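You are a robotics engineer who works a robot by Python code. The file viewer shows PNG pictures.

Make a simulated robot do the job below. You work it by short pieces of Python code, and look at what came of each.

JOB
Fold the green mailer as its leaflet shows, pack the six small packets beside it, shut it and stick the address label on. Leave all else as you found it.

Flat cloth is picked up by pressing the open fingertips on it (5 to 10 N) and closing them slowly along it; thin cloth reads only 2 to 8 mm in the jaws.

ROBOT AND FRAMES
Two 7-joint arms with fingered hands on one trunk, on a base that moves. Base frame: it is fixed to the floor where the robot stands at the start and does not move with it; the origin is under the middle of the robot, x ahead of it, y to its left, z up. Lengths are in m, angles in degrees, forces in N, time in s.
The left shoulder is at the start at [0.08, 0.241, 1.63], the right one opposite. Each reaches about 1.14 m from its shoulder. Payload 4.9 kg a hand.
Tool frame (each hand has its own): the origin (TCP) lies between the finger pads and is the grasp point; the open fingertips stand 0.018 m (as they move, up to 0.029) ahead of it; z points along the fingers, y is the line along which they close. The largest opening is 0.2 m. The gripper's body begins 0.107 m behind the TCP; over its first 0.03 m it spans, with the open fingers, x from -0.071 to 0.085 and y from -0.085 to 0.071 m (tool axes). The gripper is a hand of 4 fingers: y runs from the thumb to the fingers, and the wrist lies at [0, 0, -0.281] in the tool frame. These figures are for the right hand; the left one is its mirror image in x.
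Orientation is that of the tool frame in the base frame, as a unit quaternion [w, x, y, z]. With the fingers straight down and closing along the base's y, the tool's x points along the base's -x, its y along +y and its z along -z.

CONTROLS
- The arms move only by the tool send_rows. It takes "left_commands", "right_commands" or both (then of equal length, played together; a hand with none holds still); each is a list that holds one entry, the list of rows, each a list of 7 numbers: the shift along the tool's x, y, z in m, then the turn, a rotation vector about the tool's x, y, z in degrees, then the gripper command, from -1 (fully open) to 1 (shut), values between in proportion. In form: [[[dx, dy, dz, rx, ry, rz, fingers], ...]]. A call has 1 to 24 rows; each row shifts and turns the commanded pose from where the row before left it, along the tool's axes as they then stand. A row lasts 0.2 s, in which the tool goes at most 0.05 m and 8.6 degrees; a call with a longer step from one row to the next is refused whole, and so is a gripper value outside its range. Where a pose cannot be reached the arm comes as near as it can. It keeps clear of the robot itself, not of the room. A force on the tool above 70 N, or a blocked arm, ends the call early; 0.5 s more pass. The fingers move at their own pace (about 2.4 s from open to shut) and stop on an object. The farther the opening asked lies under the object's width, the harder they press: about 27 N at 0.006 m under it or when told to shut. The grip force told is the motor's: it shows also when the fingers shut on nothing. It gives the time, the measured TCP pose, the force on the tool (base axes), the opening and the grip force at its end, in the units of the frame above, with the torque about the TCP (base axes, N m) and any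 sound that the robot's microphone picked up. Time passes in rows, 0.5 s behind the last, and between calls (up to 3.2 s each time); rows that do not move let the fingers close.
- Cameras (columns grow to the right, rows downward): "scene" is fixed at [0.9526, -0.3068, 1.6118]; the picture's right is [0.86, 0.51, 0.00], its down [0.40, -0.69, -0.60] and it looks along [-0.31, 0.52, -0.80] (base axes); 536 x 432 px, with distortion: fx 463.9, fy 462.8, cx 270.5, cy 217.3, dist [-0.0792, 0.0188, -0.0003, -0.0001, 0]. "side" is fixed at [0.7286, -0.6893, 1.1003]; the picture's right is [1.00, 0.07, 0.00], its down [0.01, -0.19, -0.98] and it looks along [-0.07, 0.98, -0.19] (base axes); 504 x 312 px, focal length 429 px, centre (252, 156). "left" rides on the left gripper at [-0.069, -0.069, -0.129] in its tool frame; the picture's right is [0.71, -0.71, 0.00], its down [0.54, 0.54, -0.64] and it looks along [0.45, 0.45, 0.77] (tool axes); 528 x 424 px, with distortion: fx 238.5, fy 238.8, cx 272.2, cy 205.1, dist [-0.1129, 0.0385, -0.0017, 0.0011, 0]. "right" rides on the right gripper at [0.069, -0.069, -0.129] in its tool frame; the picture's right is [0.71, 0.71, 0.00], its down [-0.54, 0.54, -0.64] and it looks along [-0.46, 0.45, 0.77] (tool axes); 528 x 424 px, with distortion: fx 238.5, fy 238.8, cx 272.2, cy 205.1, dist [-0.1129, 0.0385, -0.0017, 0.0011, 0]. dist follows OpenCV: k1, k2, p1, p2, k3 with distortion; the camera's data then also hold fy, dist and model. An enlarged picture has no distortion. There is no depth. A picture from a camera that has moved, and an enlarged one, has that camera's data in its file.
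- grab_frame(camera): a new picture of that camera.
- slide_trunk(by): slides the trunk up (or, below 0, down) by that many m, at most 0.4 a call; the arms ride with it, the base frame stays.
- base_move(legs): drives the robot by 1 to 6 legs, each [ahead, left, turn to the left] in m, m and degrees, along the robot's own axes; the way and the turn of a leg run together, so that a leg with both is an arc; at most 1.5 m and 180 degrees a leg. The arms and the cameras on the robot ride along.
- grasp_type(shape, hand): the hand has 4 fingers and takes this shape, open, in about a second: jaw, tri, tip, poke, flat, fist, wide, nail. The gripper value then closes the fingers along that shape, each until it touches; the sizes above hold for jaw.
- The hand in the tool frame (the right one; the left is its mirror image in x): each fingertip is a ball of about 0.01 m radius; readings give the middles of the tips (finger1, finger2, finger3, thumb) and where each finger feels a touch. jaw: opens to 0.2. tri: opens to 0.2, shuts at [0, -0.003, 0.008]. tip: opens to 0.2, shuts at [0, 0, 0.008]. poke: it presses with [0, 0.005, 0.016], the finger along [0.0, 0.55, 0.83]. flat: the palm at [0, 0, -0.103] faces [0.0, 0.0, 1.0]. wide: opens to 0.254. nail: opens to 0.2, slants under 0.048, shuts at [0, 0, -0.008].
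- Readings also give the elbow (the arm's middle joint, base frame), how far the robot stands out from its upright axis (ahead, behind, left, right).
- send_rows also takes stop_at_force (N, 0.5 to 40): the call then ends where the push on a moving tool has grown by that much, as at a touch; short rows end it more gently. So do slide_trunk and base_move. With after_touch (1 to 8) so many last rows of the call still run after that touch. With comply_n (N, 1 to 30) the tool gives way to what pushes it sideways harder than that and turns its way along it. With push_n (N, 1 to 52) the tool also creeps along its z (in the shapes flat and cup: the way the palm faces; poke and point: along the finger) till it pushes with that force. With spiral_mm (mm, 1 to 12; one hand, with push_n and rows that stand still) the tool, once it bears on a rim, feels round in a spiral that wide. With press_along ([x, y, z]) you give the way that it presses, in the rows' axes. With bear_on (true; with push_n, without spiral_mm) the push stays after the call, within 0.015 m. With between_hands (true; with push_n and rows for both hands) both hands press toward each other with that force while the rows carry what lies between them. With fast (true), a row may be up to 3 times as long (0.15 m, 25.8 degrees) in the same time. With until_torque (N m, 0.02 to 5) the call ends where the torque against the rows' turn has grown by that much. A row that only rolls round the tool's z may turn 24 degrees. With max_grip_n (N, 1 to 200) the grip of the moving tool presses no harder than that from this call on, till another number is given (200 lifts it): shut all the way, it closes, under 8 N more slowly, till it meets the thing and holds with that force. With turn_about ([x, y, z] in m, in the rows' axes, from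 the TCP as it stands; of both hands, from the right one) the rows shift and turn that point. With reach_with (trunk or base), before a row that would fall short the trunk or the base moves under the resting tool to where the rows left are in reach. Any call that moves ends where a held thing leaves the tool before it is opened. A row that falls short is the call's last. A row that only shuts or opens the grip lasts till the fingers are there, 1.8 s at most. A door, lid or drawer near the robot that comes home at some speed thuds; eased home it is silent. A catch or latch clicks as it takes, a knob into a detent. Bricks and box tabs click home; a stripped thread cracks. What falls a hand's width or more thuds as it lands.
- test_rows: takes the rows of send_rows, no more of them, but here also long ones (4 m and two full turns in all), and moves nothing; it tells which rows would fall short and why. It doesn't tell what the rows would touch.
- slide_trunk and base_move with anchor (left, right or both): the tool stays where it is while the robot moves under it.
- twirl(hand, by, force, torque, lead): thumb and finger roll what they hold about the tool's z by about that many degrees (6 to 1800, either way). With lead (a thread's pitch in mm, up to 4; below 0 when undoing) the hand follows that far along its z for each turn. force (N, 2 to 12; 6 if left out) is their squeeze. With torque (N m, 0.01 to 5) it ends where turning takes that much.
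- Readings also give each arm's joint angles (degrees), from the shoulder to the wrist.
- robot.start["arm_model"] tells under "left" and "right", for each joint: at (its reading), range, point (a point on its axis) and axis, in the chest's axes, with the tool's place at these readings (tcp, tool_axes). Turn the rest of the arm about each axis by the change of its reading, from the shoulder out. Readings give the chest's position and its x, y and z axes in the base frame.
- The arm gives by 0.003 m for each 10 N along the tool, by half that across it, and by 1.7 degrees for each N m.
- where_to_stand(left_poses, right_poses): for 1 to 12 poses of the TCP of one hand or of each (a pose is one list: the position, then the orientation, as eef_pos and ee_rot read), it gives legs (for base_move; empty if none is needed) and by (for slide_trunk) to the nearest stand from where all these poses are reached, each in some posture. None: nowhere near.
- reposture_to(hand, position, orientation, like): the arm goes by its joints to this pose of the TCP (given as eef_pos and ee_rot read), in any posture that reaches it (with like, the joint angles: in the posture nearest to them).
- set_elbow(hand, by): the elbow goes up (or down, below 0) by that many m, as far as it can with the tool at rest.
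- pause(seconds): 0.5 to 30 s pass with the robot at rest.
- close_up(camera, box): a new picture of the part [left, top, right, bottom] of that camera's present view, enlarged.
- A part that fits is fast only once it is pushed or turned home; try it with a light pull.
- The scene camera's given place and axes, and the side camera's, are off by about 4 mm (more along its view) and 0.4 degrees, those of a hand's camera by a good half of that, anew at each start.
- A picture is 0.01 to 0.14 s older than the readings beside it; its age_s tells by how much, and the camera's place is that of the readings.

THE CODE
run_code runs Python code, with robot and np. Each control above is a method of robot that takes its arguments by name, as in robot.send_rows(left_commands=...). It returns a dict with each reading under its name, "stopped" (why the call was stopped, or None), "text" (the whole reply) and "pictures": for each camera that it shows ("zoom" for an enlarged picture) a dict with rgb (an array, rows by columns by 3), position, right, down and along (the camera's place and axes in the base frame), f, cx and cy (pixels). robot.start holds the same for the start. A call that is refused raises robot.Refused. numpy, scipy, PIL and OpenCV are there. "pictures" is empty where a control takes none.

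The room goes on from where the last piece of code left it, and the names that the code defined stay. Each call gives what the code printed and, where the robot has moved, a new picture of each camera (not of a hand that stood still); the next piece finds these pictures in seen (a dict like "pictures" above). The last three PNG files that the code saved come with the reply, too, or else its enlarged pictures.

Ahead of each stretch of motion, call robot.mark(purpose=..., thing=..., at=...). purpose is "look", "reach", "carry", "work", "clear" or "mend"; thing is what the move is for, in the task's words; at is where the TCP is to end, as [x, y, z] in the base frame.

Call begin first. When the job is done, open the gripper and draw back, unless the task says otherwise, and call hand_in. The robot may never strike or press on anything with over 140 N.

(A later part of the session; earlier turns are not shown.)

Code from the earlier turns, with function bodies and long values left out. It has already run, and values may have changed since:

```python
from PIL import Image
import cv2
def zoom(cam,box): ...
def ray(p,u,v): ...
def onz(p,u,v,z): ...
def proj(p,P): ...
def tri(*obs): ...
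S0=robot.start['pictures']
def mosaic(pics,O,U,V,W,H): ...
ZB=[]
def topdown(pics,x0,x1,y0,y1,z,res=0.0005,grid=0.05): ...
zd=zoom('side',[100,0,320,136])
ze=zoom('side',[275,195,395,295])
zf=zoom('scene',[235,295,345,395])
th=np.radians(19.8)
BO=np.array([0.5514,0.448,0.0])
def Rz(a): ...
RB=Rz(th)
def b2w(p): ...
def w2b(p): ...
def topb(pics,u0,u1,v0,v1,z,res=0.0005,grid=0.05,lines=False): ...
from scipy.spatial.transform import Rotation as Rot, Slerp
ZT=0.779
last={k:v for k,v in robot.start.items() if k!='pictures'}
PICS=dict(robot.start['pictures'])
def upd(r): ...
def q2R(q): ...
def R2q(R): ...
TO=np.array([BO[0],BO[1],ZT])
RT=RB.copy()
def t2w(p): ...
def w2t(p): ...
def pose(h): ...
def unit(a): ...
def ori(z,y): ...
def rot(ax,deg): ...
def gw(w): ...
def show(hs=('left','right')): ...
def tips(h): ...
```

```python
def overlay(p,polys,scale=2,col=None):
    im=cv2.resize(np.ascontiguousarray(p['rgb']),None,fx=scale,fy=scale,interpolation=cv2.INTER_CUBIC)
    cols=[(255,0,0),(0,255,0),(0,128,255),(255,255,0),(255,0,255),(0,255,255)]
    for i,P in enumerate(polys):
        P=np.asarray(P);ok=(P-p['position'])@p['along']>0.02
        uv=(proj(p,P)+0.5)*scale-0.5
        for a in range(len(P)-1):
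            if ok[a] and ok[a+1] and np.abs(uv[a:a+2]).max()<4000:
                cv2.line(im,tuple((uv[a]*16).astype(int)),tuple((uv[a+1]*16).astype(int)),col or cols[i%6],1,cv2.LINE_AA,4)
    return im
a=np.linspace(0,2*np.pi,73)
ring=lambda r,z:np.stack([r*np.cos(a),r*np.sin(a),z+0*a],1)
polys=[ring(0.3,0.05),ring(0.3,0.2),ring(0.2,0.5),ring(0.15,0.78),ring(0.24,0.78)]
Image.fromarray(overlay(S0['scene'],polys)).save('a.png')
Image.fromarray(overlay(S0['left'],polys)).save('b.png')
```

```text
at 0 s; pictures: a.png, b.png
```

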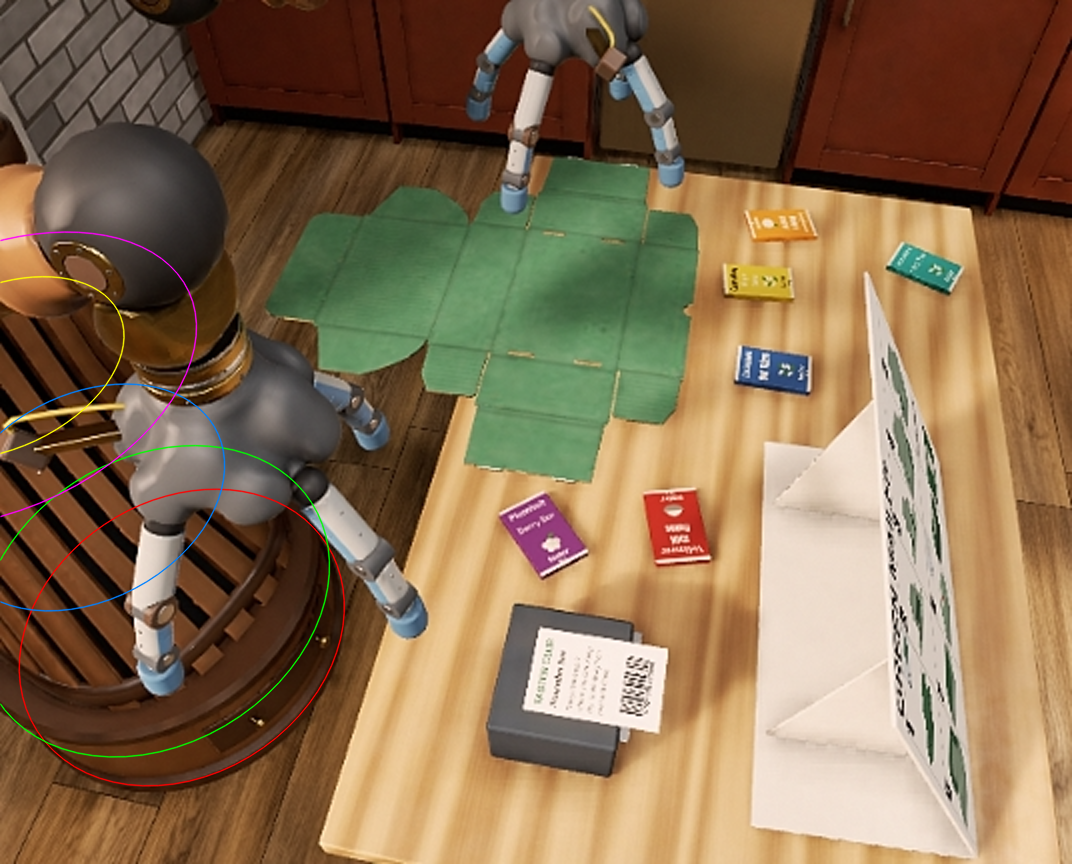

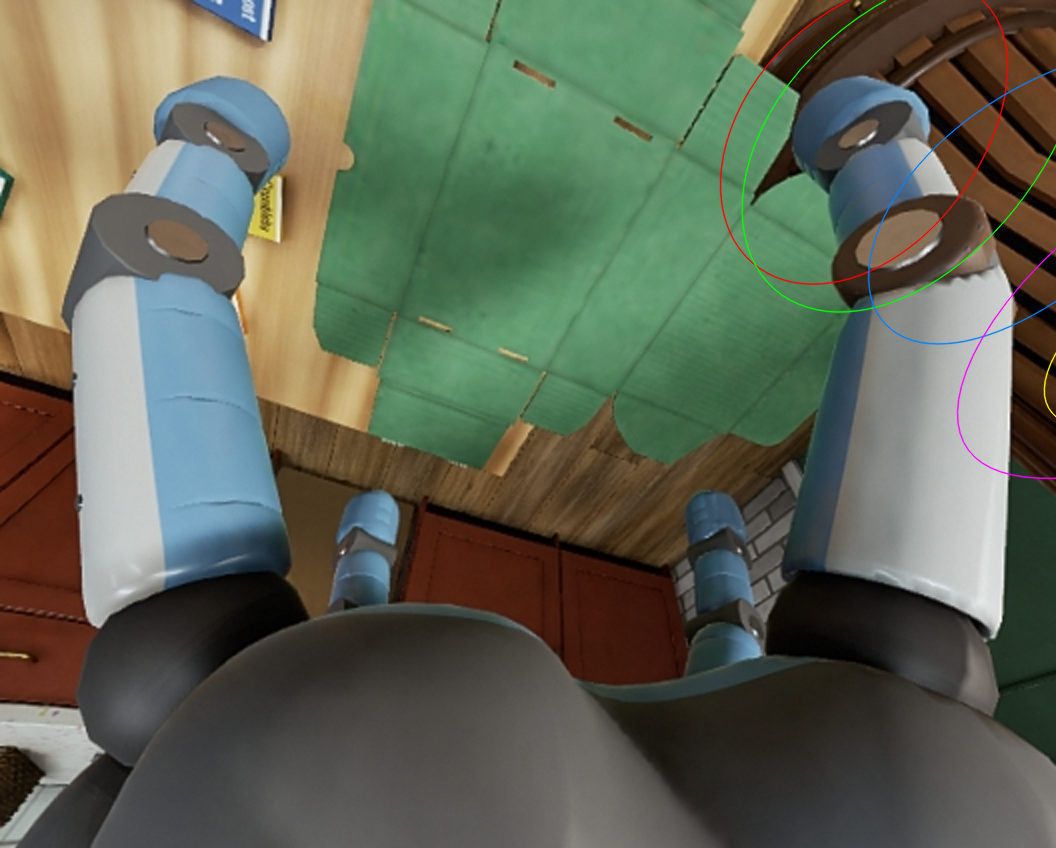

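```python
def rows_between(p0,R0,p1,R1,g):
    return [*map(float,R0.T@(p1-p0)),*map(float,np.degrees(Rot.from_matrix(R0.T@R1).as_rotvec())),float(np.clip(g,-1,1))]
CMD={h:None for h in('left','right')}
GR={'left':-1.0,'right':-1.0}
def dense(start,wps,blend=0.0):
    # wps: list of (p,R,g); returns dense arrays
    K=[start]+list(wps);P=[];Q=[];G=[]
    for a,b in zip(K[:-1],K[1:]):
        d=np.linalg.norm(np.array(b[0])-a[0]);rv=Rot.from_matrix(a[1].T@b[1]).as_rotvec()
        n=max(2,int(max(d/0.001,np.degrees(np.linalg.norm(rv))/0.2,abs(b[2]-a[2])/0.005)))
        s=np.arange(n)/n
        P.append(np.array(a[0])+s[:,None]*(np.array(b[0])-a[0]));Q.append((Rot.from_matrix(a[1])*Rot.from_rotvec(s[:,None]*rv)).as_matrix());G.append(a[2]+s*(b[2]-a[2]))
    P.append(np.array(K[-1][0],float)[None]);Q.append(K[-1][1][None]);G.append([K[-1][2]])
    P=np.concatenate(P);Q=np.concatenate(Q);G=np.concatenate(G)
    if blend>0 and len(K)>2:
        m=min(int(blend/0.001),len(P)//2-1)
        if m>1:
            Pp=np.concatenate([2*P[0]-P[m:0:-1],P,2*P[-1]-P[-2:-m-2:-1]]);k=np.ones(2*m+1)/(2*m+1)
            P=np.stack([np.convolve(Pp[:,i],k,'valid') for i in range(3)],1)
    return P,Q,G
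def cost(D,step,ang):
    P,Q,G=D
    dp=np.linalg.norm(np.diff(P,axis=0),axis=1)/step
    da=np.degrees(Rot.from_matrix(np.einsum('nji,njk->nik',Q[:-1],Q[1:])).magnitude())/ang
    dg=np.abs(np.diff(G))/0.2
    return np.concatenate([[0],np.cumsum(np.maximum(np.maximum(dp,da),dg)+1e-9)])
def sample(D,c,n,ease):
    P,Q,G=D;s=np.arange(n+1)/n
    if ease and n>=4:
        w=np.ones(n);w[0]=w[-1]=0.5;s=np.concatenate([[0],np.cumsum(w)])/w.sum()
    x=np.interp(s*c[-1],c,np.arange(len(c)));out=[]
    for t in x:
        i=min(int(t),len(P)-2);f=t-i
        R=Q[i]@Rot.from_rotvec(f*Rot.from_matrix(Q[i].T@Q[i+1]).as_rotvec()).as_matrix()
        out.append((P[i]+f*(P[i+1]-P[i]),R,G[i]+f*(G[i+1]-G[i])))
    return out
def cur(h):
    p,R=pose(h);return (p,R,GR[h])
def plan(left=None,right=None,step=0.04,ang=7.5,blend=0.03,ease=True,start=None):
    W={h:w for h,w in(('left',left),('right',right)) if w}
    D={h:dense((start or {}).get(h) or cur(h),w,blend) for h,w in W.items()}
    C={h:cost(D[h],step,ang) for h in D}
    n=max(1,int(np.ceil(max(c[-1] for c in C.values()))))
    if ease and n>=3:n+=1
    return {h:sample(D[h],C[h],n,ease) for h in D}
def torows(S): return {h+'_commands':[[rows_between(a[0],a[1],b[0],b[1],b[2]) for a,b in zip(s[:-1],s[1:])]] for h,s in S.items()}
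def brief(r):
    keys=[k for k in r if k not in('text','pictures')]
    L=[l for l in r['text'].split('\n') if not any(l.startswith(k+':') for k in robot.start.keys())]
    print('t',r.get('time_s'),'stopped:',r.get('stopped'),'|',' | '.join(L))
def play(S,quiet=False,**kw):
    RW=torows(S);n=len(next(iter(RW.values()))[0]);k=int(np.ceil(n/24));m=int(np.ceil(n/k))
    for i in range(0,n,m):
        r=upd(robot.send_rows(**{h:[v[0][i:i+m]] for h,v in RW.items()},**kw))
        for h in S: GR[h]=S[h][min(i+m,n)][2]
        if not quiet or r.get('stopped'): brief(r)
        if r.get('stopped'): break
    return r
def test(S):
    n=len(next(iter(S.values())))-1
    idx=np.unique(np.round(np.linspace(0,n,min(n,24)+1)).astype(int))
    r=robot.test_rows(**torows({h:[s[i] for i in idx] for h,s in S.items()}));print(r['text']);return r
def mark(purpose,thing,p): robot.mark(purpose=purpose,thing=thing,at=[round(float(x),4) for x in t2w(p)])
def tilt(deg,az):
    # tool z for a hand whose wrist leans deg from upright toward azimuth az (table frame)
    t=np.radians(deg);a=np.radians(az);return -np.array([np.sin(t)*np.cos(a),np.sin(t)*np.sin(a),np.cos(t)])
# arm model
AM=robot.start['arm_model']
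def fk(h,q,chest=None):
    M=AM[h];R=np.eye(3);t=np.zeros(3);pts=[];axs=[]
    for j in range(7):
        p=R@np.array(M['point'][j])+t;ax=R@unit(M['axis'][j]);pts.append(p);axs.append(ax)
        Rj=Rot.from_rotvec(ax*np.radians(q[j]-M['at'][j])).as_matrix();R=Rj@R;t=Rj@(t-p)+p
    tcp=R@np.array(M['tcp'])+t;Rt=R@np.array(M['tool_axes']).T
    cp,CA=chest or (w2t(last['chest position']),RT.T@np.array(last['chest axes']).T)
    return cp+CA@tcp,CA@Rt,cp+np.array(pts)@CA.T,np.array(axs)@CA.T
def ik(h,p,R,q0,chest=None,it=60):
    q=np.array(q0,float);rg=np.array(AM[h]['range'])
    for _ in range(it):
        pp,RR,pts,axs=fk(h,q,chest);e=np.concatenate([p-pp,0.3*Rot.from_matrix(R@RR.T).as_rotvec()])
        if np.linalg.norm(e)<3e-4:break
        J=np.concatenate([np.cross(axs,pp-pts).T,0.3*axs.T])
        for _ in range(3):
            dq=np.degrees(J.T@np.linalg.solve(J@J.T+1e-4*np.eye(6),e))
            bad=((q<=rg[:,0]+1)&(dq<0))|((q>=rg[:,1]-1)&(dq>0))
            if not bad.any():break
            J[:,bad]=0
        dq*=min(1,10/np.abs(dq).max());q=np.clip(q+dq,rg[:,0]+1,rg[:,1]-1)
    return q,np.linalg.norm(e)
show()
print(fk('left',last['left_joint angles'])[0])
RL=ori(tilt(15,0),[1,0,0])
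zh=tilt(40,-135);RH=ori(zh,[0,0,1])@rot([0,0,1],45)
print(RH)
S=plan(left=[(np.array([0.16,0.05,0.26]),RL,gw(0.03))],right=[(np.array([-0.05,-0.04,0.28]),RH,gw(0.07))])
print(len(S['left']));test(S)
```

```text
left p [ 0.0071 -0.0468  0.2713] z [-0.  0. -1.] y [0.34 0.94 0.  ] F [-0.1 -0.1  0.6] w 0.2 gf 0.0 jaw
   q [12.9, 10.7, 6.4, 104.1, -1.2, -114.6, 70.3] elbow [-0.391 -0.045  0.421]
right p [-0.1167 -0.5616  0.2843] z [ 0.  0. -1.] y [0.34 0.94 0.  ] F [ 0.2 -0.5 -0.5] w 0.1998 gf 0.1 jaw
   q [-7.4, 16.6, -6.2, 97.8, 1.9, -114.2, -75.8] elbow [-0.512 -0.519  0.436]
[ 0.0028 -0.0472  0.275 ]
[[-0.117   0.883   0.4545]
 [ 0.883  -0.117   0.4545]
 [ 0.4545  0.4545 -0.766 ]]
16
every row is in reach
left fingertips at the last pose, as now bent (base frame): [[0.719, 0.443, 1.033], [0.781, 0.583, 1.004], [0.644, 0.65, 1.033], [0.581, 0.511, 1.061]]
right fingertips at the last pose, as now bent (base frame): [[0.475, 0.484, 1.102], [0.614, 0.418, 1.102], [0.564, 0.312, 1.003], [0.423, 0.377, 1.003]]
at 0 s; pictures: scene, side
```

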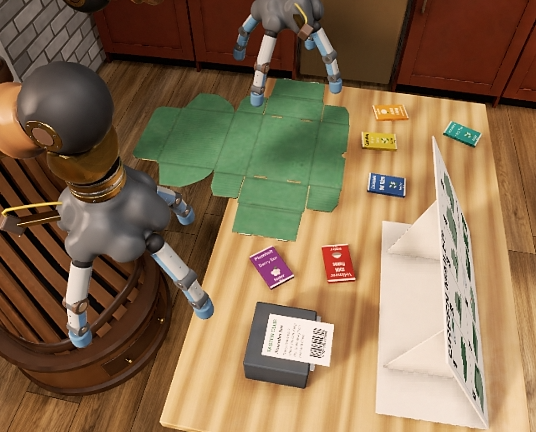

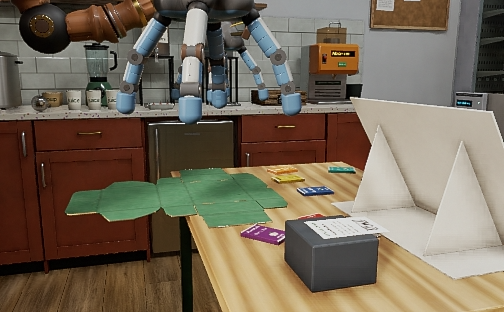

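```python
mark('reach','front wall of the green mailer',[0.16,0.05,0.08])
r=upd(robot.grasp_type(shape='nail',hand='left'));brief(r);print(last['left_fingertips'])
S=plan(left=[(np.array([0.16,0.05,0.26]),RL,gw(0.036))],right=[(np.array([-0.05,-0.04,0.28]),RH,gw(0.07))])
r=play(S)
r=upd(robot.slide_trunk(by=-0.18));brief(r)
show();print(last['left_fingertips'],last['right_fingertips'],last['chest position'])
def look(cam,c,half,h=None):
    p=PICS[cam] if cam in('scene','side') else upd(robot.grab_frame(camera=cam))['pictures'][cam]
    u,v=proj(p,t2w(c));H,W=p['rgb'].shape[:2];hh=half*H/W
    u=np.clip(u,half,W-half);v=np.clip(v,hh,H-hh)
    return zoom(cam,[int(u-half),int(v-hh),int(u+half),int(v+hh)])
z1=look('side',pose('left')[0]+[0,0,0.01],42)
z2=look('side',pose('left')[0]+[0,0,0.06],100)
z3=look('left',pose('left')[0],70)
```

```text
t 0.9 stopped: None | 
[[-0.1451, 0.0003, -0.0122], [-0.0003, 0.1096, 0.0068], [0.1452, 0.0002, -0.012], [-0.0002, -0.1091, 0.0081]]
t 5.2 stopped: None | left joints allow a turn about the tool's z of: [180.0, -190.0] | right joints allow a turn about the tool's z of: [150.0, -330.0]
t 7.9 stopped: None | 
left p [0.1575 0.0487 0.0822] z [-0.26  0.   -0.97] y [ 0.97  0.   -0.26] F [ 0.7 -0.1  0.3] w 0.0367 gf 0.1 nail
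   q [28.7, 41.6, -5.5, 53.4, 2.2, -109.4, -4.5] elbow [-0.189  0.013  0.366]
right p [-0.0522 -0.0389  0.1021] z [ 0.45  0.45 -0.77] y [ 0.88 -0.11  0.45] F [ 0.2 -0.6 -0.2] w 0.07 gf 0.0 jaw
   q [-48.3, 18.1, -5.9, 86.0, 9.2, -64.5, 33.5] elbow [-0.523 -0.4    0.262]
[[-0.1437, -0.0001, -0.0109], [0.0, 0.0281, -0.0081], [0.1463, 0.0003, -0.0139], [0.0, -0.0285, -0.0078]] [[0.0456, 0.0006, 0.0077], [-0.0006, 0.0447, 0.007], [-0.0458, -0.0003, 0.0083], [0.0003, -0.0459, 0.0084]] [0.0047, 0.0038, 1.4503]
at 8 s; pictures: scene, right, left, side, 033_zoom.png, 034_zoom.png, 036_zoom.png
```

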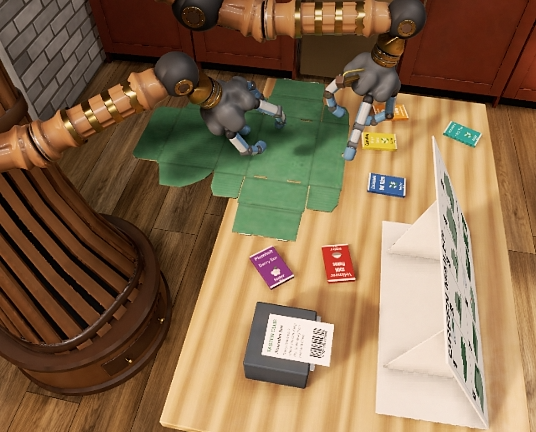

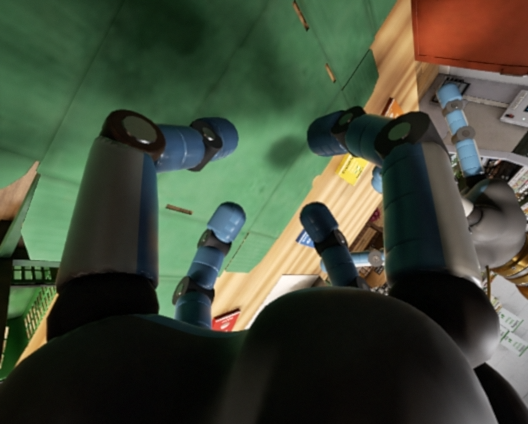

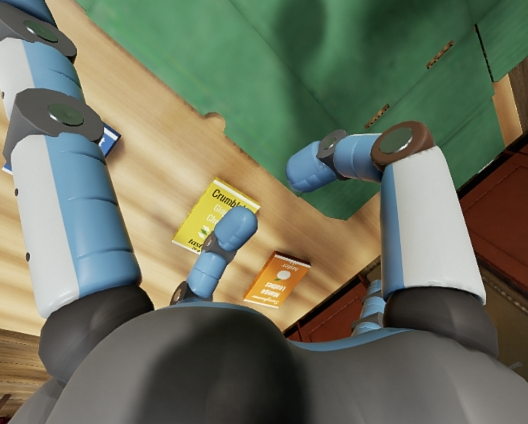

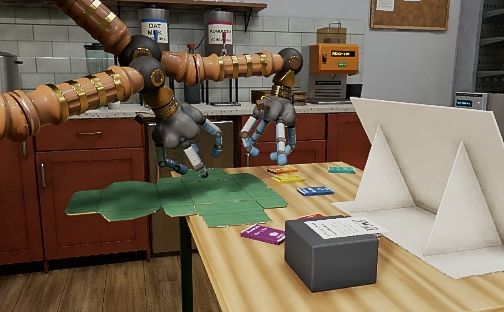

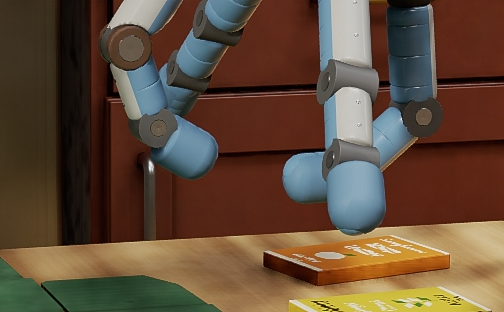

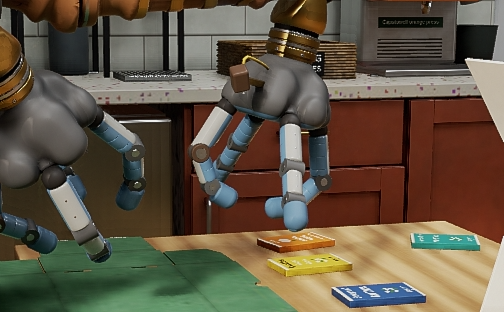

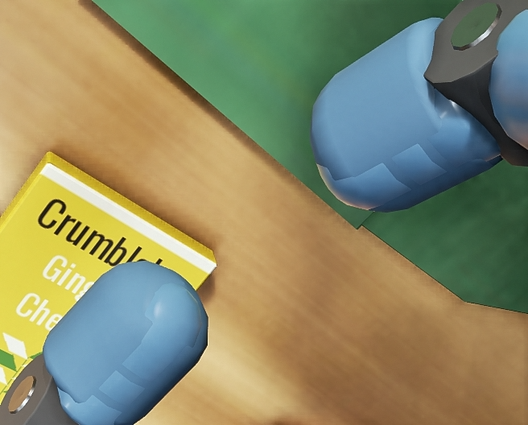

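```python
def onplane(p,u,v,P0,n):
    o,d=ray(p,u,v);return o+d*((P0-o)@n)/(d@n)
pw=np.array(last['left_eef_pos']);Rw=q2R(last['left_ee_rot'])
for nm,uv,off in[('th knuckle',(127,47),-0.013),('th distal',(157,129),-0.011),('th tip',(190,152),0),('f2 knuckle',(423,117),-0.013),('f2 tip',(308,178),0)]:
    print(nm,Rw.T@(onplane(z1,*uv,pw+off*Rw[:,0],Rw[:,0])-pw))
pw=np.array(robot.start['right_eef_pos']);Rw=q2R(robot.start['right_ee_rot'])
for nm,uv,off in[('knuckle',(80,130),-0.013),('distal',(62,202),-0.011),('tip',(60,240),0),('tipend',(60,262),0),('tipL',(38,235),0),('tipR',(82,235),0),('base',(143,42),0),('knuckle',(409,131),-0.013),('distal',(431,203),-0.011),('tip',(439,242),0),('base',(348,42),0)]:
    print(nm,Rw.T@(onplane(zd,*uv,pw+off*Rw[:,1],Rw[:,1])-pw))
z4=look('left',tips('left')[3],40)
z5=look('side',pose('left')[0]+[0.02,0,0.2],110)
```

```text
th knuckle [-0.013  -0.0823 -0.0493]
th distal [-0.011  -0.0572 -0.0142]
th tip [-0.     -0.0345 -0.0055]
f2 knuckle [-0.013   0.0737 -0.0486]
f2 tip [-0.      0.0283 -0.0055]
knuckle [ 0.0926 -0.013  -0.0585]
distal [ 0.106  -0.011  -0.0183]
tip [0.1124 0.     0.0043]
tipend [0.1132 0.     0.0172]
tipL [0.1255 0.     0.0014]
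tipR [0.099  0.     0.0013]
base [ 0.0581  0.     -0.1074]
knuckle [-0.0926 -0.013  -0.0575]
distal [-0.1053 -0.011  -0.0182]
tip [-0.1104  0.      0.0043]
base [-0.058   0.     -0.1064]
at 8 s; pictures: 039_zoom.png, 040_zoom.png
```

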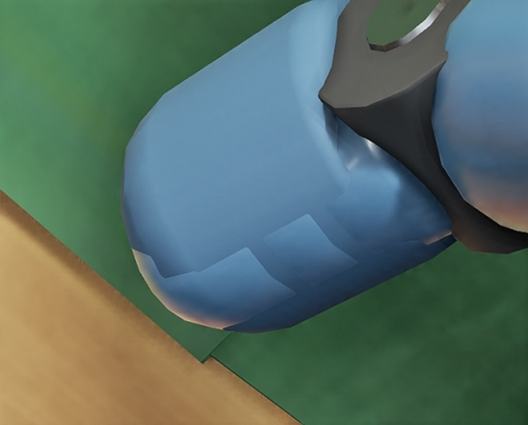

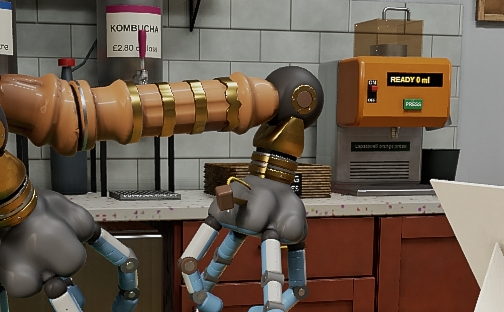

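```python
from matplotlib.path import Path as MPath
print('ok')
```

```text
Traceback (most recent call last):
  File "code13", line 1, in <module>
    from matplotlib.path import Path as MPath
ModuleNotFoundError: No module named 'matplotlib'
at 8 s; pictures: none, as the robot has not moved
```

```python
ZC=0.0015 # crease height (mid board)
# panels: name:(parent, hinge point(2d), outward dir(2d), polygon) in flat blank coords
def mir(P): return [(x,-y) for x,y in P]
earF=[(0.080,0.115),(0.153,0.115),(0.150,0.163),(0.138,0.187),(0.080,0.187)]
earB=[(-x,y) for x,y in earF]
dust=[(-0.159,0.106),(-0.170,0.135),(-0.190,0.157),(-0.222,0.176),(-0.273,0.176),(-0.297,0.106)]
rect=lambda a,b,c,d:[(a,c),(b,c),(b,d),(a,d)]
PAN={'base':(None,None,None,rect(-0.077,0.077,-0.118,0.118)),
 'front':('base',(0.077,0),(1,0),rect(0.077,0.155,-0.115,0.115)),
 'back':('base',(-0.077,0),(-1,0),rect(-0.156,-0.077,-0.115,0.115)),
 'lid':('back',(-0.156,0),(-1,0),rect(-0.305,-0.156,-0.106,0.106)),
 'tuck':('lid',(-0.305,0),(-1,0),[(-0.305,-0.101),(-0.305,0.101),(-0.36,0.101),(-0.372,0.095),(-0.376,0.083),(-0.376,-0.083),(-0.372,-0.095),(-0.36,-0.101)])}
for s,n in((1,'L'),(-1,'R')):
    f=(lambda P:P) if s>0 else mir
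    PAN['eF'+n]=('front',(0,0.115*s),(0,s),f(earF));PAN['eB'+n]=('back',(0,0.115*s),(0,s),f(earB))
    PAN['d'+n]=('lid',(0,0.106*s),(0,s),f(dust))
    PAN['s'+n]=('base',(0,0.118*s),(0,s),f(rect(-0.077,0.077,0.118,0.197)))
    PAN['r'+n]=('s'+n,(0,0.197*s),(0,s),f(rect(-0.074,0.074,0.197,0.204)))
    PAN['i'+n]=('r'+n,(0,0.204*s),(0,s),f([(-0.074,0.204),(0.074,0.204),(0.071,0.281),(-0.071,0.281)]))
def samp(poly,d=0.004):
    P=np.array(poly,np.float32);out=[]
    for a,b in zip(P,np.roll(P,-1,0)):
        n=max(1,int(np.linalg.norm(b-a)/0.002));out+=list(a+(b-a)*np.arange(n)[:,None]/n)
    for x in np.arange(P[:,0].min(),P[:,0].max(),d):
        for y in np.arange(P[:,1].min(),P[:,1].max(),d):
            if cv2.pointPolygonTest(P,(float(x),float(y)),False)>0: out.append((x,y))
    out=np.array(out);return np.c_[out,np.full(len(out),ZC)]
PS={k:samp(v[3]) for k,v in PAN.items()}
ST={k:0.0 for k in PAN};ST.update(x=0.0,y=0.0,yaw=0.0)
def frames(st):
    F={}
    for k,(par,hp,d,poly) in PAN.items():
        if par is None: F[k]=(Rz(np.radians(st['yaw'])),np.array([st['x'],st['y'],0.0]));continue
        R,t=F[par];Rj=rot(np.cross([d[0],d[1],0],[0,0,1]),st[k]);h=np.array([hp[0],hp[1],ZC])
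        F[k]=(R@Rj,R@(h-Rj@h)+t)
    return F
def ppt(st,k,x,y,off=0.0):
    R,t=frames(st)[k];return R@np.array([x,y,ZC+off])+t
def outlines(st,keys=None):
    F=frames(st);out=[]
    for k,v in PAN.items():
        if keys and k not in keys: continue
        P=np.array(v[3]+v[3][:1]);out.append(t2w(np.c_[P,np.full(len(P),ZC)]@F[k][0].T+F[k][1]))
    return out
L1,L2,L3=0.066,0.0425,0.026
def finger2d(r,z,phi=None):
    b=np.array([0.055,-0.112]);T=np.array([r,z])
    def sol(phi):
        J=T-L3*np.array([-np.sin(phi),np.cos(phi)]);d=min(np.linalg.norm(J-b),L1+L2-1e-5);a=np.arctan2(J[0]-b[0],J[1]-b[1])
        al=np.arccos(np.clip((L1**2+d*d-L2**2)/(2*L1*d),-1,1));K=b+L1*np.array([np.sin(a+al),np.cos(a+al)]);return K,J
    if phi is None:
        best=None
        for ph in np.radians(np.arange(-70,120,3)):
            K,J=sol(ph);a1=np.arctan2(*(K-b));a2=np.arctan2(*(J-K));e=abs(0.7*(a1-a2)-(a2+ph))+50*abs(np.linalg.norm(J-K)-L2)
            if best is None or e<best[0]:best=(e,ph)
        phi=best[1]
    K,J=sol(phi);return b,K,J,T
from functools import lru_cache
@lru_cache(None)
def handcaps(h,shape,w):
    sx=1 if h=='right' else -1;C=[]
    r=w/2+0.01
    if shape=='jaw': F=[(r,0.008,None)]*4
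    elif shape=='nail': F=[(0.145,-0.012,None),(r,-0.008,np.radians(72)) if w<0.048 else (r,0.008,None)]*2
    elif shape=='tip': F=[(0.145,-0.012,None),(r,0.008,None)]*2
    else: F=SHAPES[shape]
    for nm,d,(r,z,phi) in zip(('f1','f2','f3','th'),([sx,0],[0,1],[-sx,0],[0,-1]),F):
        P=[np.array([d[0]*a,d[1]*a,b]) for a,b in finger2d(r,z,phi)]
        C+=[(nm+'p',P[0],P[1],0.015),(nm+'m',P[1],P[2],0.013),(nm+'d',P[2],P[2]+0.85*(P[3]-P[2]),0.0125),(nm+'t',P[3],P[3],0.01)]
        c=np.array([d[0]*0.043,d[1]*0.043,-0.135]);C.append(('palm',c,np.array([0,0,-0.145]),0.033))
    C+=[('wrist',np.array([0,0,-0.16]),np.array([0,0,-0.281]),0.042),('wball',np.array([0,0,-0.281]),np.array([0,0,-0.281]),0.052),('cam',np.array([sx*0.072,-0.072,-0.137]),np.array([sx*0.035,-0.035,-0.17]),0.018)]
    return C
SHAPES={}
def caps(h,p,R,g,shape,q=None,chest=None):
    C=[(n,p+R@a,p+R@b,r) for n,a,b,r in handcaps(h,shape,round(0.1*(1-g)/0.004)*0.004)]
    if q is not None:
        pts=fk(h,q,chest)[2];C+=[('fore',pts[3],pts[5],0.055),('upper',pts[1],pts[3],0.07)]
    return C
def dseg(P,a,b):
    ab=b-a;t=np.clip((P-a)@ab/max(ab@ab,1e-12),0,1);return np.linalg.norm(P-a-t[:,None]*ab,axis=1)
def clear_box(C,st,thr=0.008,skip=()):
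    F=frames(st);out={}
    for k in PAN:
        P=PS[k]@F[k][0].T+F[k][1];c=P.mean(0);rad=np.linalg.norm(P-c,axis=1).max()
        for n,a,b,r in C:
            if dseg(c[None],a,b)[0]>rad+r+thr+0.002:continue
            d=dseg(P,a,b).min()-r-0.0015
            if d<thr and n+':'+k not in skip: out[n+':'+k]=min(out.get(n+':'+k,9),round(float(d)*1000))
    for n,a,b,r in C:
        for P in(a,b,(a+b)/2):
            if -0.099-r*0.7<P[0]<0.527 and -0.7<P[1]<0.28+r*0.7 and P[2]-r<thr: out[n+':table']=min(out.get(n+':table',9),round(float(P[2]-r)*1000))
    return out
def clear_hands(C1,C2):
    best=(9,'')
    for n,a,b,r in C1:
        P=a+np.linspace(0,1,12)[:,None]*(b-a)
        for m,c,d,s in C2:
            e=dseg(P,c,d).min()-r-s
            if e<best[0]:best=(e,n+'/'+m)
    return round(best[0]*1000),best[1]
def nowcaps(h): 
    p,R=pose(h);return caps(h,p,R,gw(last[h+'_gripper_width']),last[h+'_shape'],last[h+'_joint angles'])
def ov(p,st=None,hands=(),scale=2,keys=None,name='a.png'):
    polys=outlines(st or ST,keys)+[t2w(np.array([a,b])) for h in hands for n,a,b,r in nowcaps(h)]
    Image.fromarray(overlay(p,polys,scale,col=(255,40,40))).save(name)
ov(z2,hands=('left','right'));ov(PICS['left'],name='b.png');ov(PICS['right'],name='c.png')
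print(clear_hands(nowcaps('left'),nowcaps('right')))
```

```text
(60, 'upper/fore')
at 8 s; pictures: a.png, b.png, c.png
```

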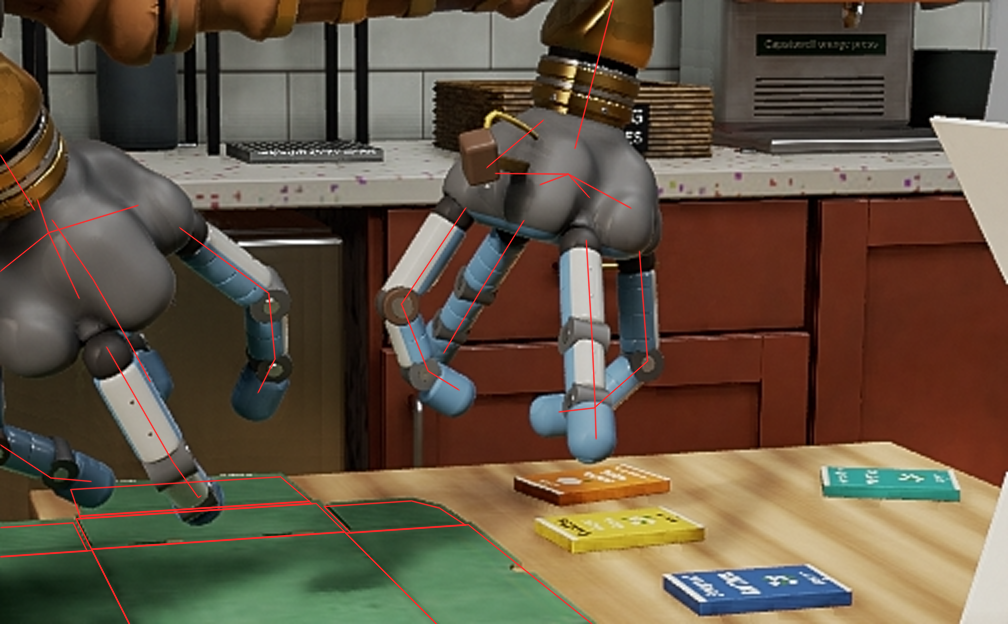

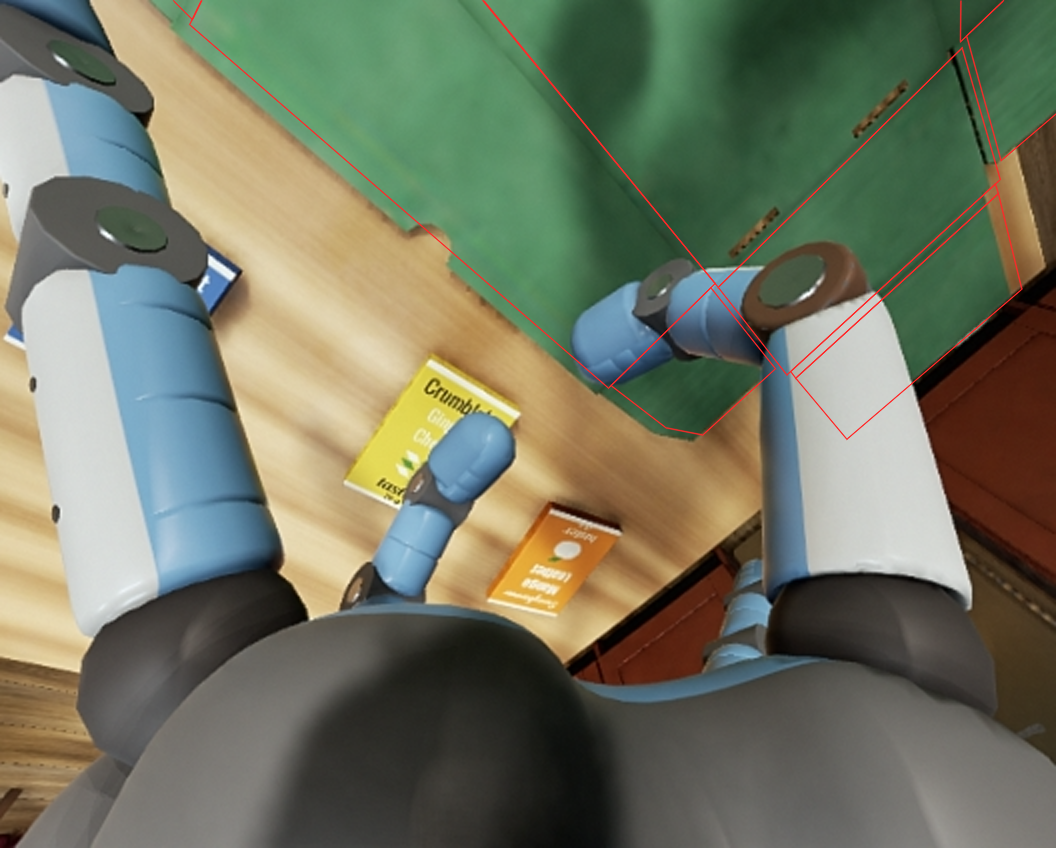

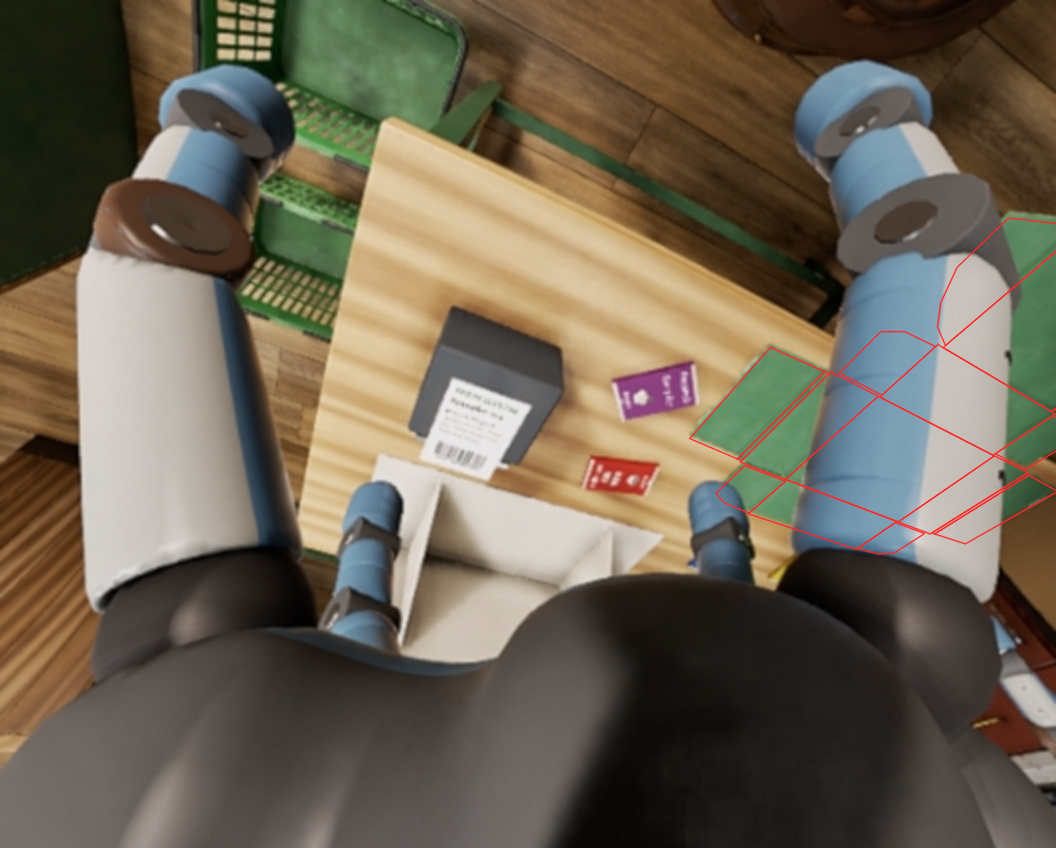

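```python
PICS.update(seen) if 'seen' in globals() else None
print(seen.keys())
L1p=upd(robot.grab_frame(camera='left'))['pictures']['left'];R1p=upd(robot.grab_frame(camera='right'))['pictures']['right']
ims=[topb([p],-0.12,0.32,-0.30,0.30,0.782,res=0.0008) for p in (S0['left'],L1p,R1p)]
Image.fromarray(np.concatenate(ims,1)).save('a.png')
```

```text
dict_keys(['scene', 'right', 'left', 'side'])
at 8 s; pictures: a.png
```

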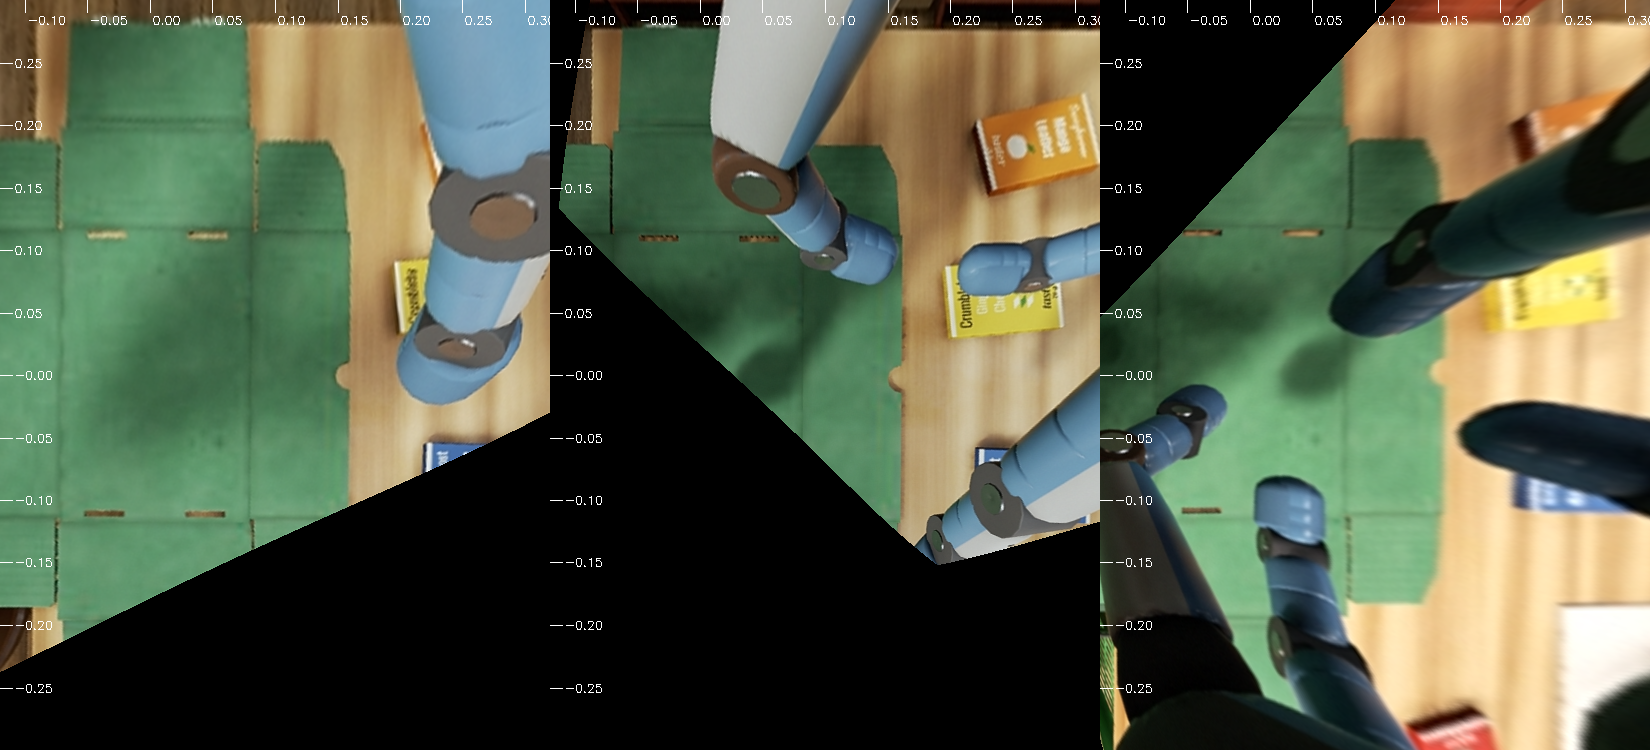

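```python
from scipy.optimize import least_squares
def warp(pics,c,half,res,z=0.782):
    n=int(2*half/res)+1
    return mosaic(pics,b2w([c[0]-half,c[1]+half,z]),RB@np.array([2*half,0,0]),RB@np.array([0,-2*half,0]),n,n)
def green(im):
    f=im.astype(np.float32)+8;return np.clip(((f[...,1]-np.maximum(f[...,0],f[...,2]))/f[...,1]+0.1)/0.3,0,1)
FE=[(su*0.0405,sv*0.1115) for su in(1,-1) for sv in(1,-1)]+[(0.15,0.0),(0.143,0.18),(0.143,-0.18),(0.078,-0.188),(0.078,0.188),(0.07,-0.28),(-0.07,-0.28),(-0.07,0.28),(0.07,0.28),(-0.143,-0.18),(-0.158,-0.112),(-0.158,0.112),(-0.37,-0.095),(-0.37,0.095),(-0.273,0.175),(-0.273,-0.175),(-0.302,0.104)]
views={'L0':('left',S0['left']),'L1':('left',L1p),'R0':('right',S0['right']),'R1':('right',R1p),'sd':('side',S0['side'])}
OBS=[]
for i,c in enumerate(FE):
    T=green(warp(ZB,c,0.022,0.0005));OBS.append(('scene',S0['scene'],i,proj(S0['scene'],b2w([*c,0.782]))))
    for nm,(cam,p) in views.items():
        if (b2w([*c,0.782])-p['position'])@p['along']<0.05: continue
        W=warp([p],c,0.036,0.0005)
        if (W.sum(2)==0).mean()>0.1: continue
        m=cv2.matchTemplate(green(W),cv2.GaussianBlur(T,(0,0),2),cv2.TM_CCOEFF_NORMED);_,mx,_,l=cv2.minMaxLoc(m)
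        d=np.array([l[0]-28,28-l[1]])*0.0005
        if mx>(0.7 if i<4 else 0.93) and np.abs(d).max()<0.013:
            OBS.append((cam,p,i,proj(p,b2w([c[0]+d[0],c[1]+d[1],0.782]))));print(nm,c,d*1000,round(mx,2))
```

```text
L0 (0.0405, 0.1115) [ 5.5 -0.5] 0.99
R1 (0.0405, 0.1115) [1.  1.5] 0.96
L0 (0.0405, -0.1115) [3.5 0. ] 0.96
L0 (-0.0405, 0.1115) [6.  0.5] 0.98
L1 (-0.0405, 0.1115) [ 7. -3.] 0.96
L0 (-0.0405, -0.1115) [4.5 0.5] 0.95
R1 (-0.0405, -0.1115) [3. 3.] 0.87
L0 (0.15, 0.0) [ 4. -1.] 1.0
L1 (0.15, 0.0) [ 6.  -3.5] 1.0
R1 (0.15, 0.0) [-0.5  2. ] 0.99
sd (0.15, 0.0) [0. 1.] 0.95
L0 (0.143, 0.18) [ 5.5 -1. ] 1.0
L1 (0.143, 0.18) [ 6.5 -4. ] 1.0
R1 (0.143, 0.18) [-0.5  0. ] 1.0
sd (0.143, 0.18) [0. 3.] 0.96
R1 (0.143, -0.18) [-1.   3.5] 0.99
sd (0.143, -0.18) [-2.  0.] 0.99
R0 (0.078, -0.188) [-5.5 -5.5] 0.96
sd (0.078, -0.188) [1.5 2.5] 0.95
L0 (0.078, 0.188) [ 6.  -0.5] 0.99
R1 (0.078, 0.188) [0.  0.5] 0.98
sd (0.078, 0.188) [1. 2.] 0.94
R0 (0.07, -0.28) [-5. -4.] 0.99
sd (0.07, -0.28) [0.  5.5] 0.98
R0 (-0.07, -0.28) [-2.5 -3. ] 1.0
sd (-0.07, -0.28) [1.  6.5] 0.99
L0 (-0.07, 0.28) [7.5 0.5] 0.99
L0 (0.07, 0.28) [6.  1.5] 0.99
L0 (-0.143, -0.18) [3. 0.] 0.99
sd (-0.143, -0.18) [-1.  7.] 0.97
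L0 (-0.158, -0.112) [ 4.  -3.5] 0.93
sd (-0.158, -0.112) [-1.  -2.5] 0.96
L0 (-0.158, 0.112) [5.5 4.5] 0.97
sd (-0.37, -0.095) [-1.5  5.5] 0.98
L0 (-0.37, 0.095) [6.5 5. ] 1.0
sd (-0.37, 0.095) [-0.5  3. ] 0.98
L0 (-0.273, 0.175) [6.  3.5] 1.0
sd (-0.273, 0.175) [-0.5  5.5] 0.98
sd (-0.273, -0.175) [-1.  3.] 0.96
L0 (-0.302, 0.104) [6.5 5. ] 1.0
sd (-0.302, 0.104) [-1.   2.5] 0.98
at 8 s; pictures: none, as the robot has not moved
```

```python
CAMS=['scene','side','left','right']
def corr(p,x):
    A=np.stack([p['right'],p['down'],p['along']],1);A2=A@Rot.from_rotvec(np.radians(x[3:6])).as_matrix()
    q=dict(p);q['position']=np.array(p['position'])+A@(x[:3]*0.001);q['right'],q['down'],q['along']=A2.T;return q
st0=robot.start
HUB=[] # cam,pic,hand,hub idx,(dir),(lat),uv
h2=lambda u,v:np.array([(u+0.5)/2-0.5,(v+0.5)/2-0.5])
for k,a,b in((0,(229,121),(859,119)),(1,(187,222),(906,221))):
    HUB+=[('right',S0['right'],'right',k,(0,-1),(1,0),h2(*a),0.6),('right',S0['right'],'right',k,(1,0),(0,-1),h2(*b),0.6)]
for k,a,b in((0,(227,135),(858,134)),(1,(177,243),(898,240))):
    HUB+=[('left',S0['left'],'left',k,(-1,0),(0,-1),h2(*a),0.6),('left',S0['left'],'left',k,(0,-1),(-1,0),h2(*b),0.6)]
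for k,a,b in((0,(62,202),(431,203)),(1,(80,130),(409,131))):
    HUB+=[('side',zd,'right',k,(1,0),(0,-1),np.array(a),1.5),('side',zd,'right',k,(-1,0),(0,-1),np.array(b),1.5)]
FE_=np.array(FE)
def res(x):
    X={c:x[6*i:6*i+6] for i,c in enumerate(CAMS)};z=0.782+x[24]*0.001;H=x[25:31].reshape(2,3)*0.001+np.array([[0.1057,-0.018,0.011],[0.0926,-0.058,0.013]]);D=x[31:].reshape(-1,2)*0.001
    r=[]
    for cam,p,i,uv in OBS:
        r+=list((proj(corr(p,X[cam]),b2w([*(FE_[i]+D[i]),z]))-uv)/{'scene':0.25,'side':0.5}.get(cam,0.5))
    for cam,p,h,k,d,l,uv,s in HUB:
        P=np.array([d[0]*H[k,0]+l[0]*H[k,2],d[1]*H[k,0]+l[1]*H[k,2],H[k,1]])
        r+=list((proj(corr(p,X[cam]),np.array(st0[h+'_eef_pos'])+q2R(st0[h+'_ee_rot'])@P)-uv)/s)
    for c in CAMS:
        s=1 if c in('scene','side') else 0.6
        r+=list(X[c]/(s*np.array([3.5,3.5,6,0.35,0.35,0.35])))
    r+=list(x[25:31]/3)
    return np.array(r)
sol=least_squares(res,np.zeros(31+2*len(FE)),loss='soft_l1');x=sol.x
cov=np.linalg.inv(sol.jac.T@sol.jac)
for i,c in enumerate(CAMS):print(c,x[6*i:6*i+6].round(2))
print('z',x[24],np.sqrt(cov[24,24]),'hub',x[25:31],'rms',np.sqrt(np.mean(sol.fun**2)))
print(np.c_[FE_,x[31:].reshape(-1,2).round(1)],np.sqrt(np.diag(cov)[31:33]))
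```

```text
scene [0.07 2.92 0.39 0.04 0.13 0.39]
side [-3.1   2.31 -1.89 -0.    0.39 -0.  ]
left [-0.45 -0.18  1.13  0.16  0.16  0.07]
right [-1.36  1.17  0.53 -0.34 -0.05  0.15]
z -1.9673821394920752 0.8105537666147808 hub [ 0.6236  1.7993 -0.7384 -0.0862  1.865  -1.5608] rms 0.8199854497552388
[[ 0.0405  0.1115  4.7    -0.7   ]
 [ 0.0405 -0.1115  3.2    -0.8   ]
 [-0.0405  0.1115  5.2    -1.5   ]
 [-0.0405 -0.1115  3.9    -0.4   ]
 [ 0.15    0.      4.4    -2.    ]
 [ 0.143   0.18    5.3    -2.    ]
 [ 0.143  -0.18    2.8    -2.    ]
 [ 0.078  -0.188   3.     -1.3   ]
 [ 0.078   0.188   5.2    -0.9   ]
 [ 0.07   -0.28    2.2    -1.    ]
 [-0.07   -0.28    2.5    -0.    ]
 [-0.07    0.28    6.2     0.    ]
 [ 0.07    0.28    5.8    -0.6   ]
 [-0.143  -0.18    2.5    -0.3   ]
 [-0.158  -0.112   3.6    -3.3   ]
 [-0.158   0.112   4.6     2.2   ]
 [-0.37   -0.095   2.7     2.7   ]
 [-0.37    0.095   4.2     3.4   ]
 [-0.273   0.175   4.9     2.4   ]
 [-0.273  -0.175   2.4     1.7   ]
 [-0.302   0.104   4.3     3.    ]] [0.7058 0.8499]
at 8 s; pictures: none, as the robot has not moved
```

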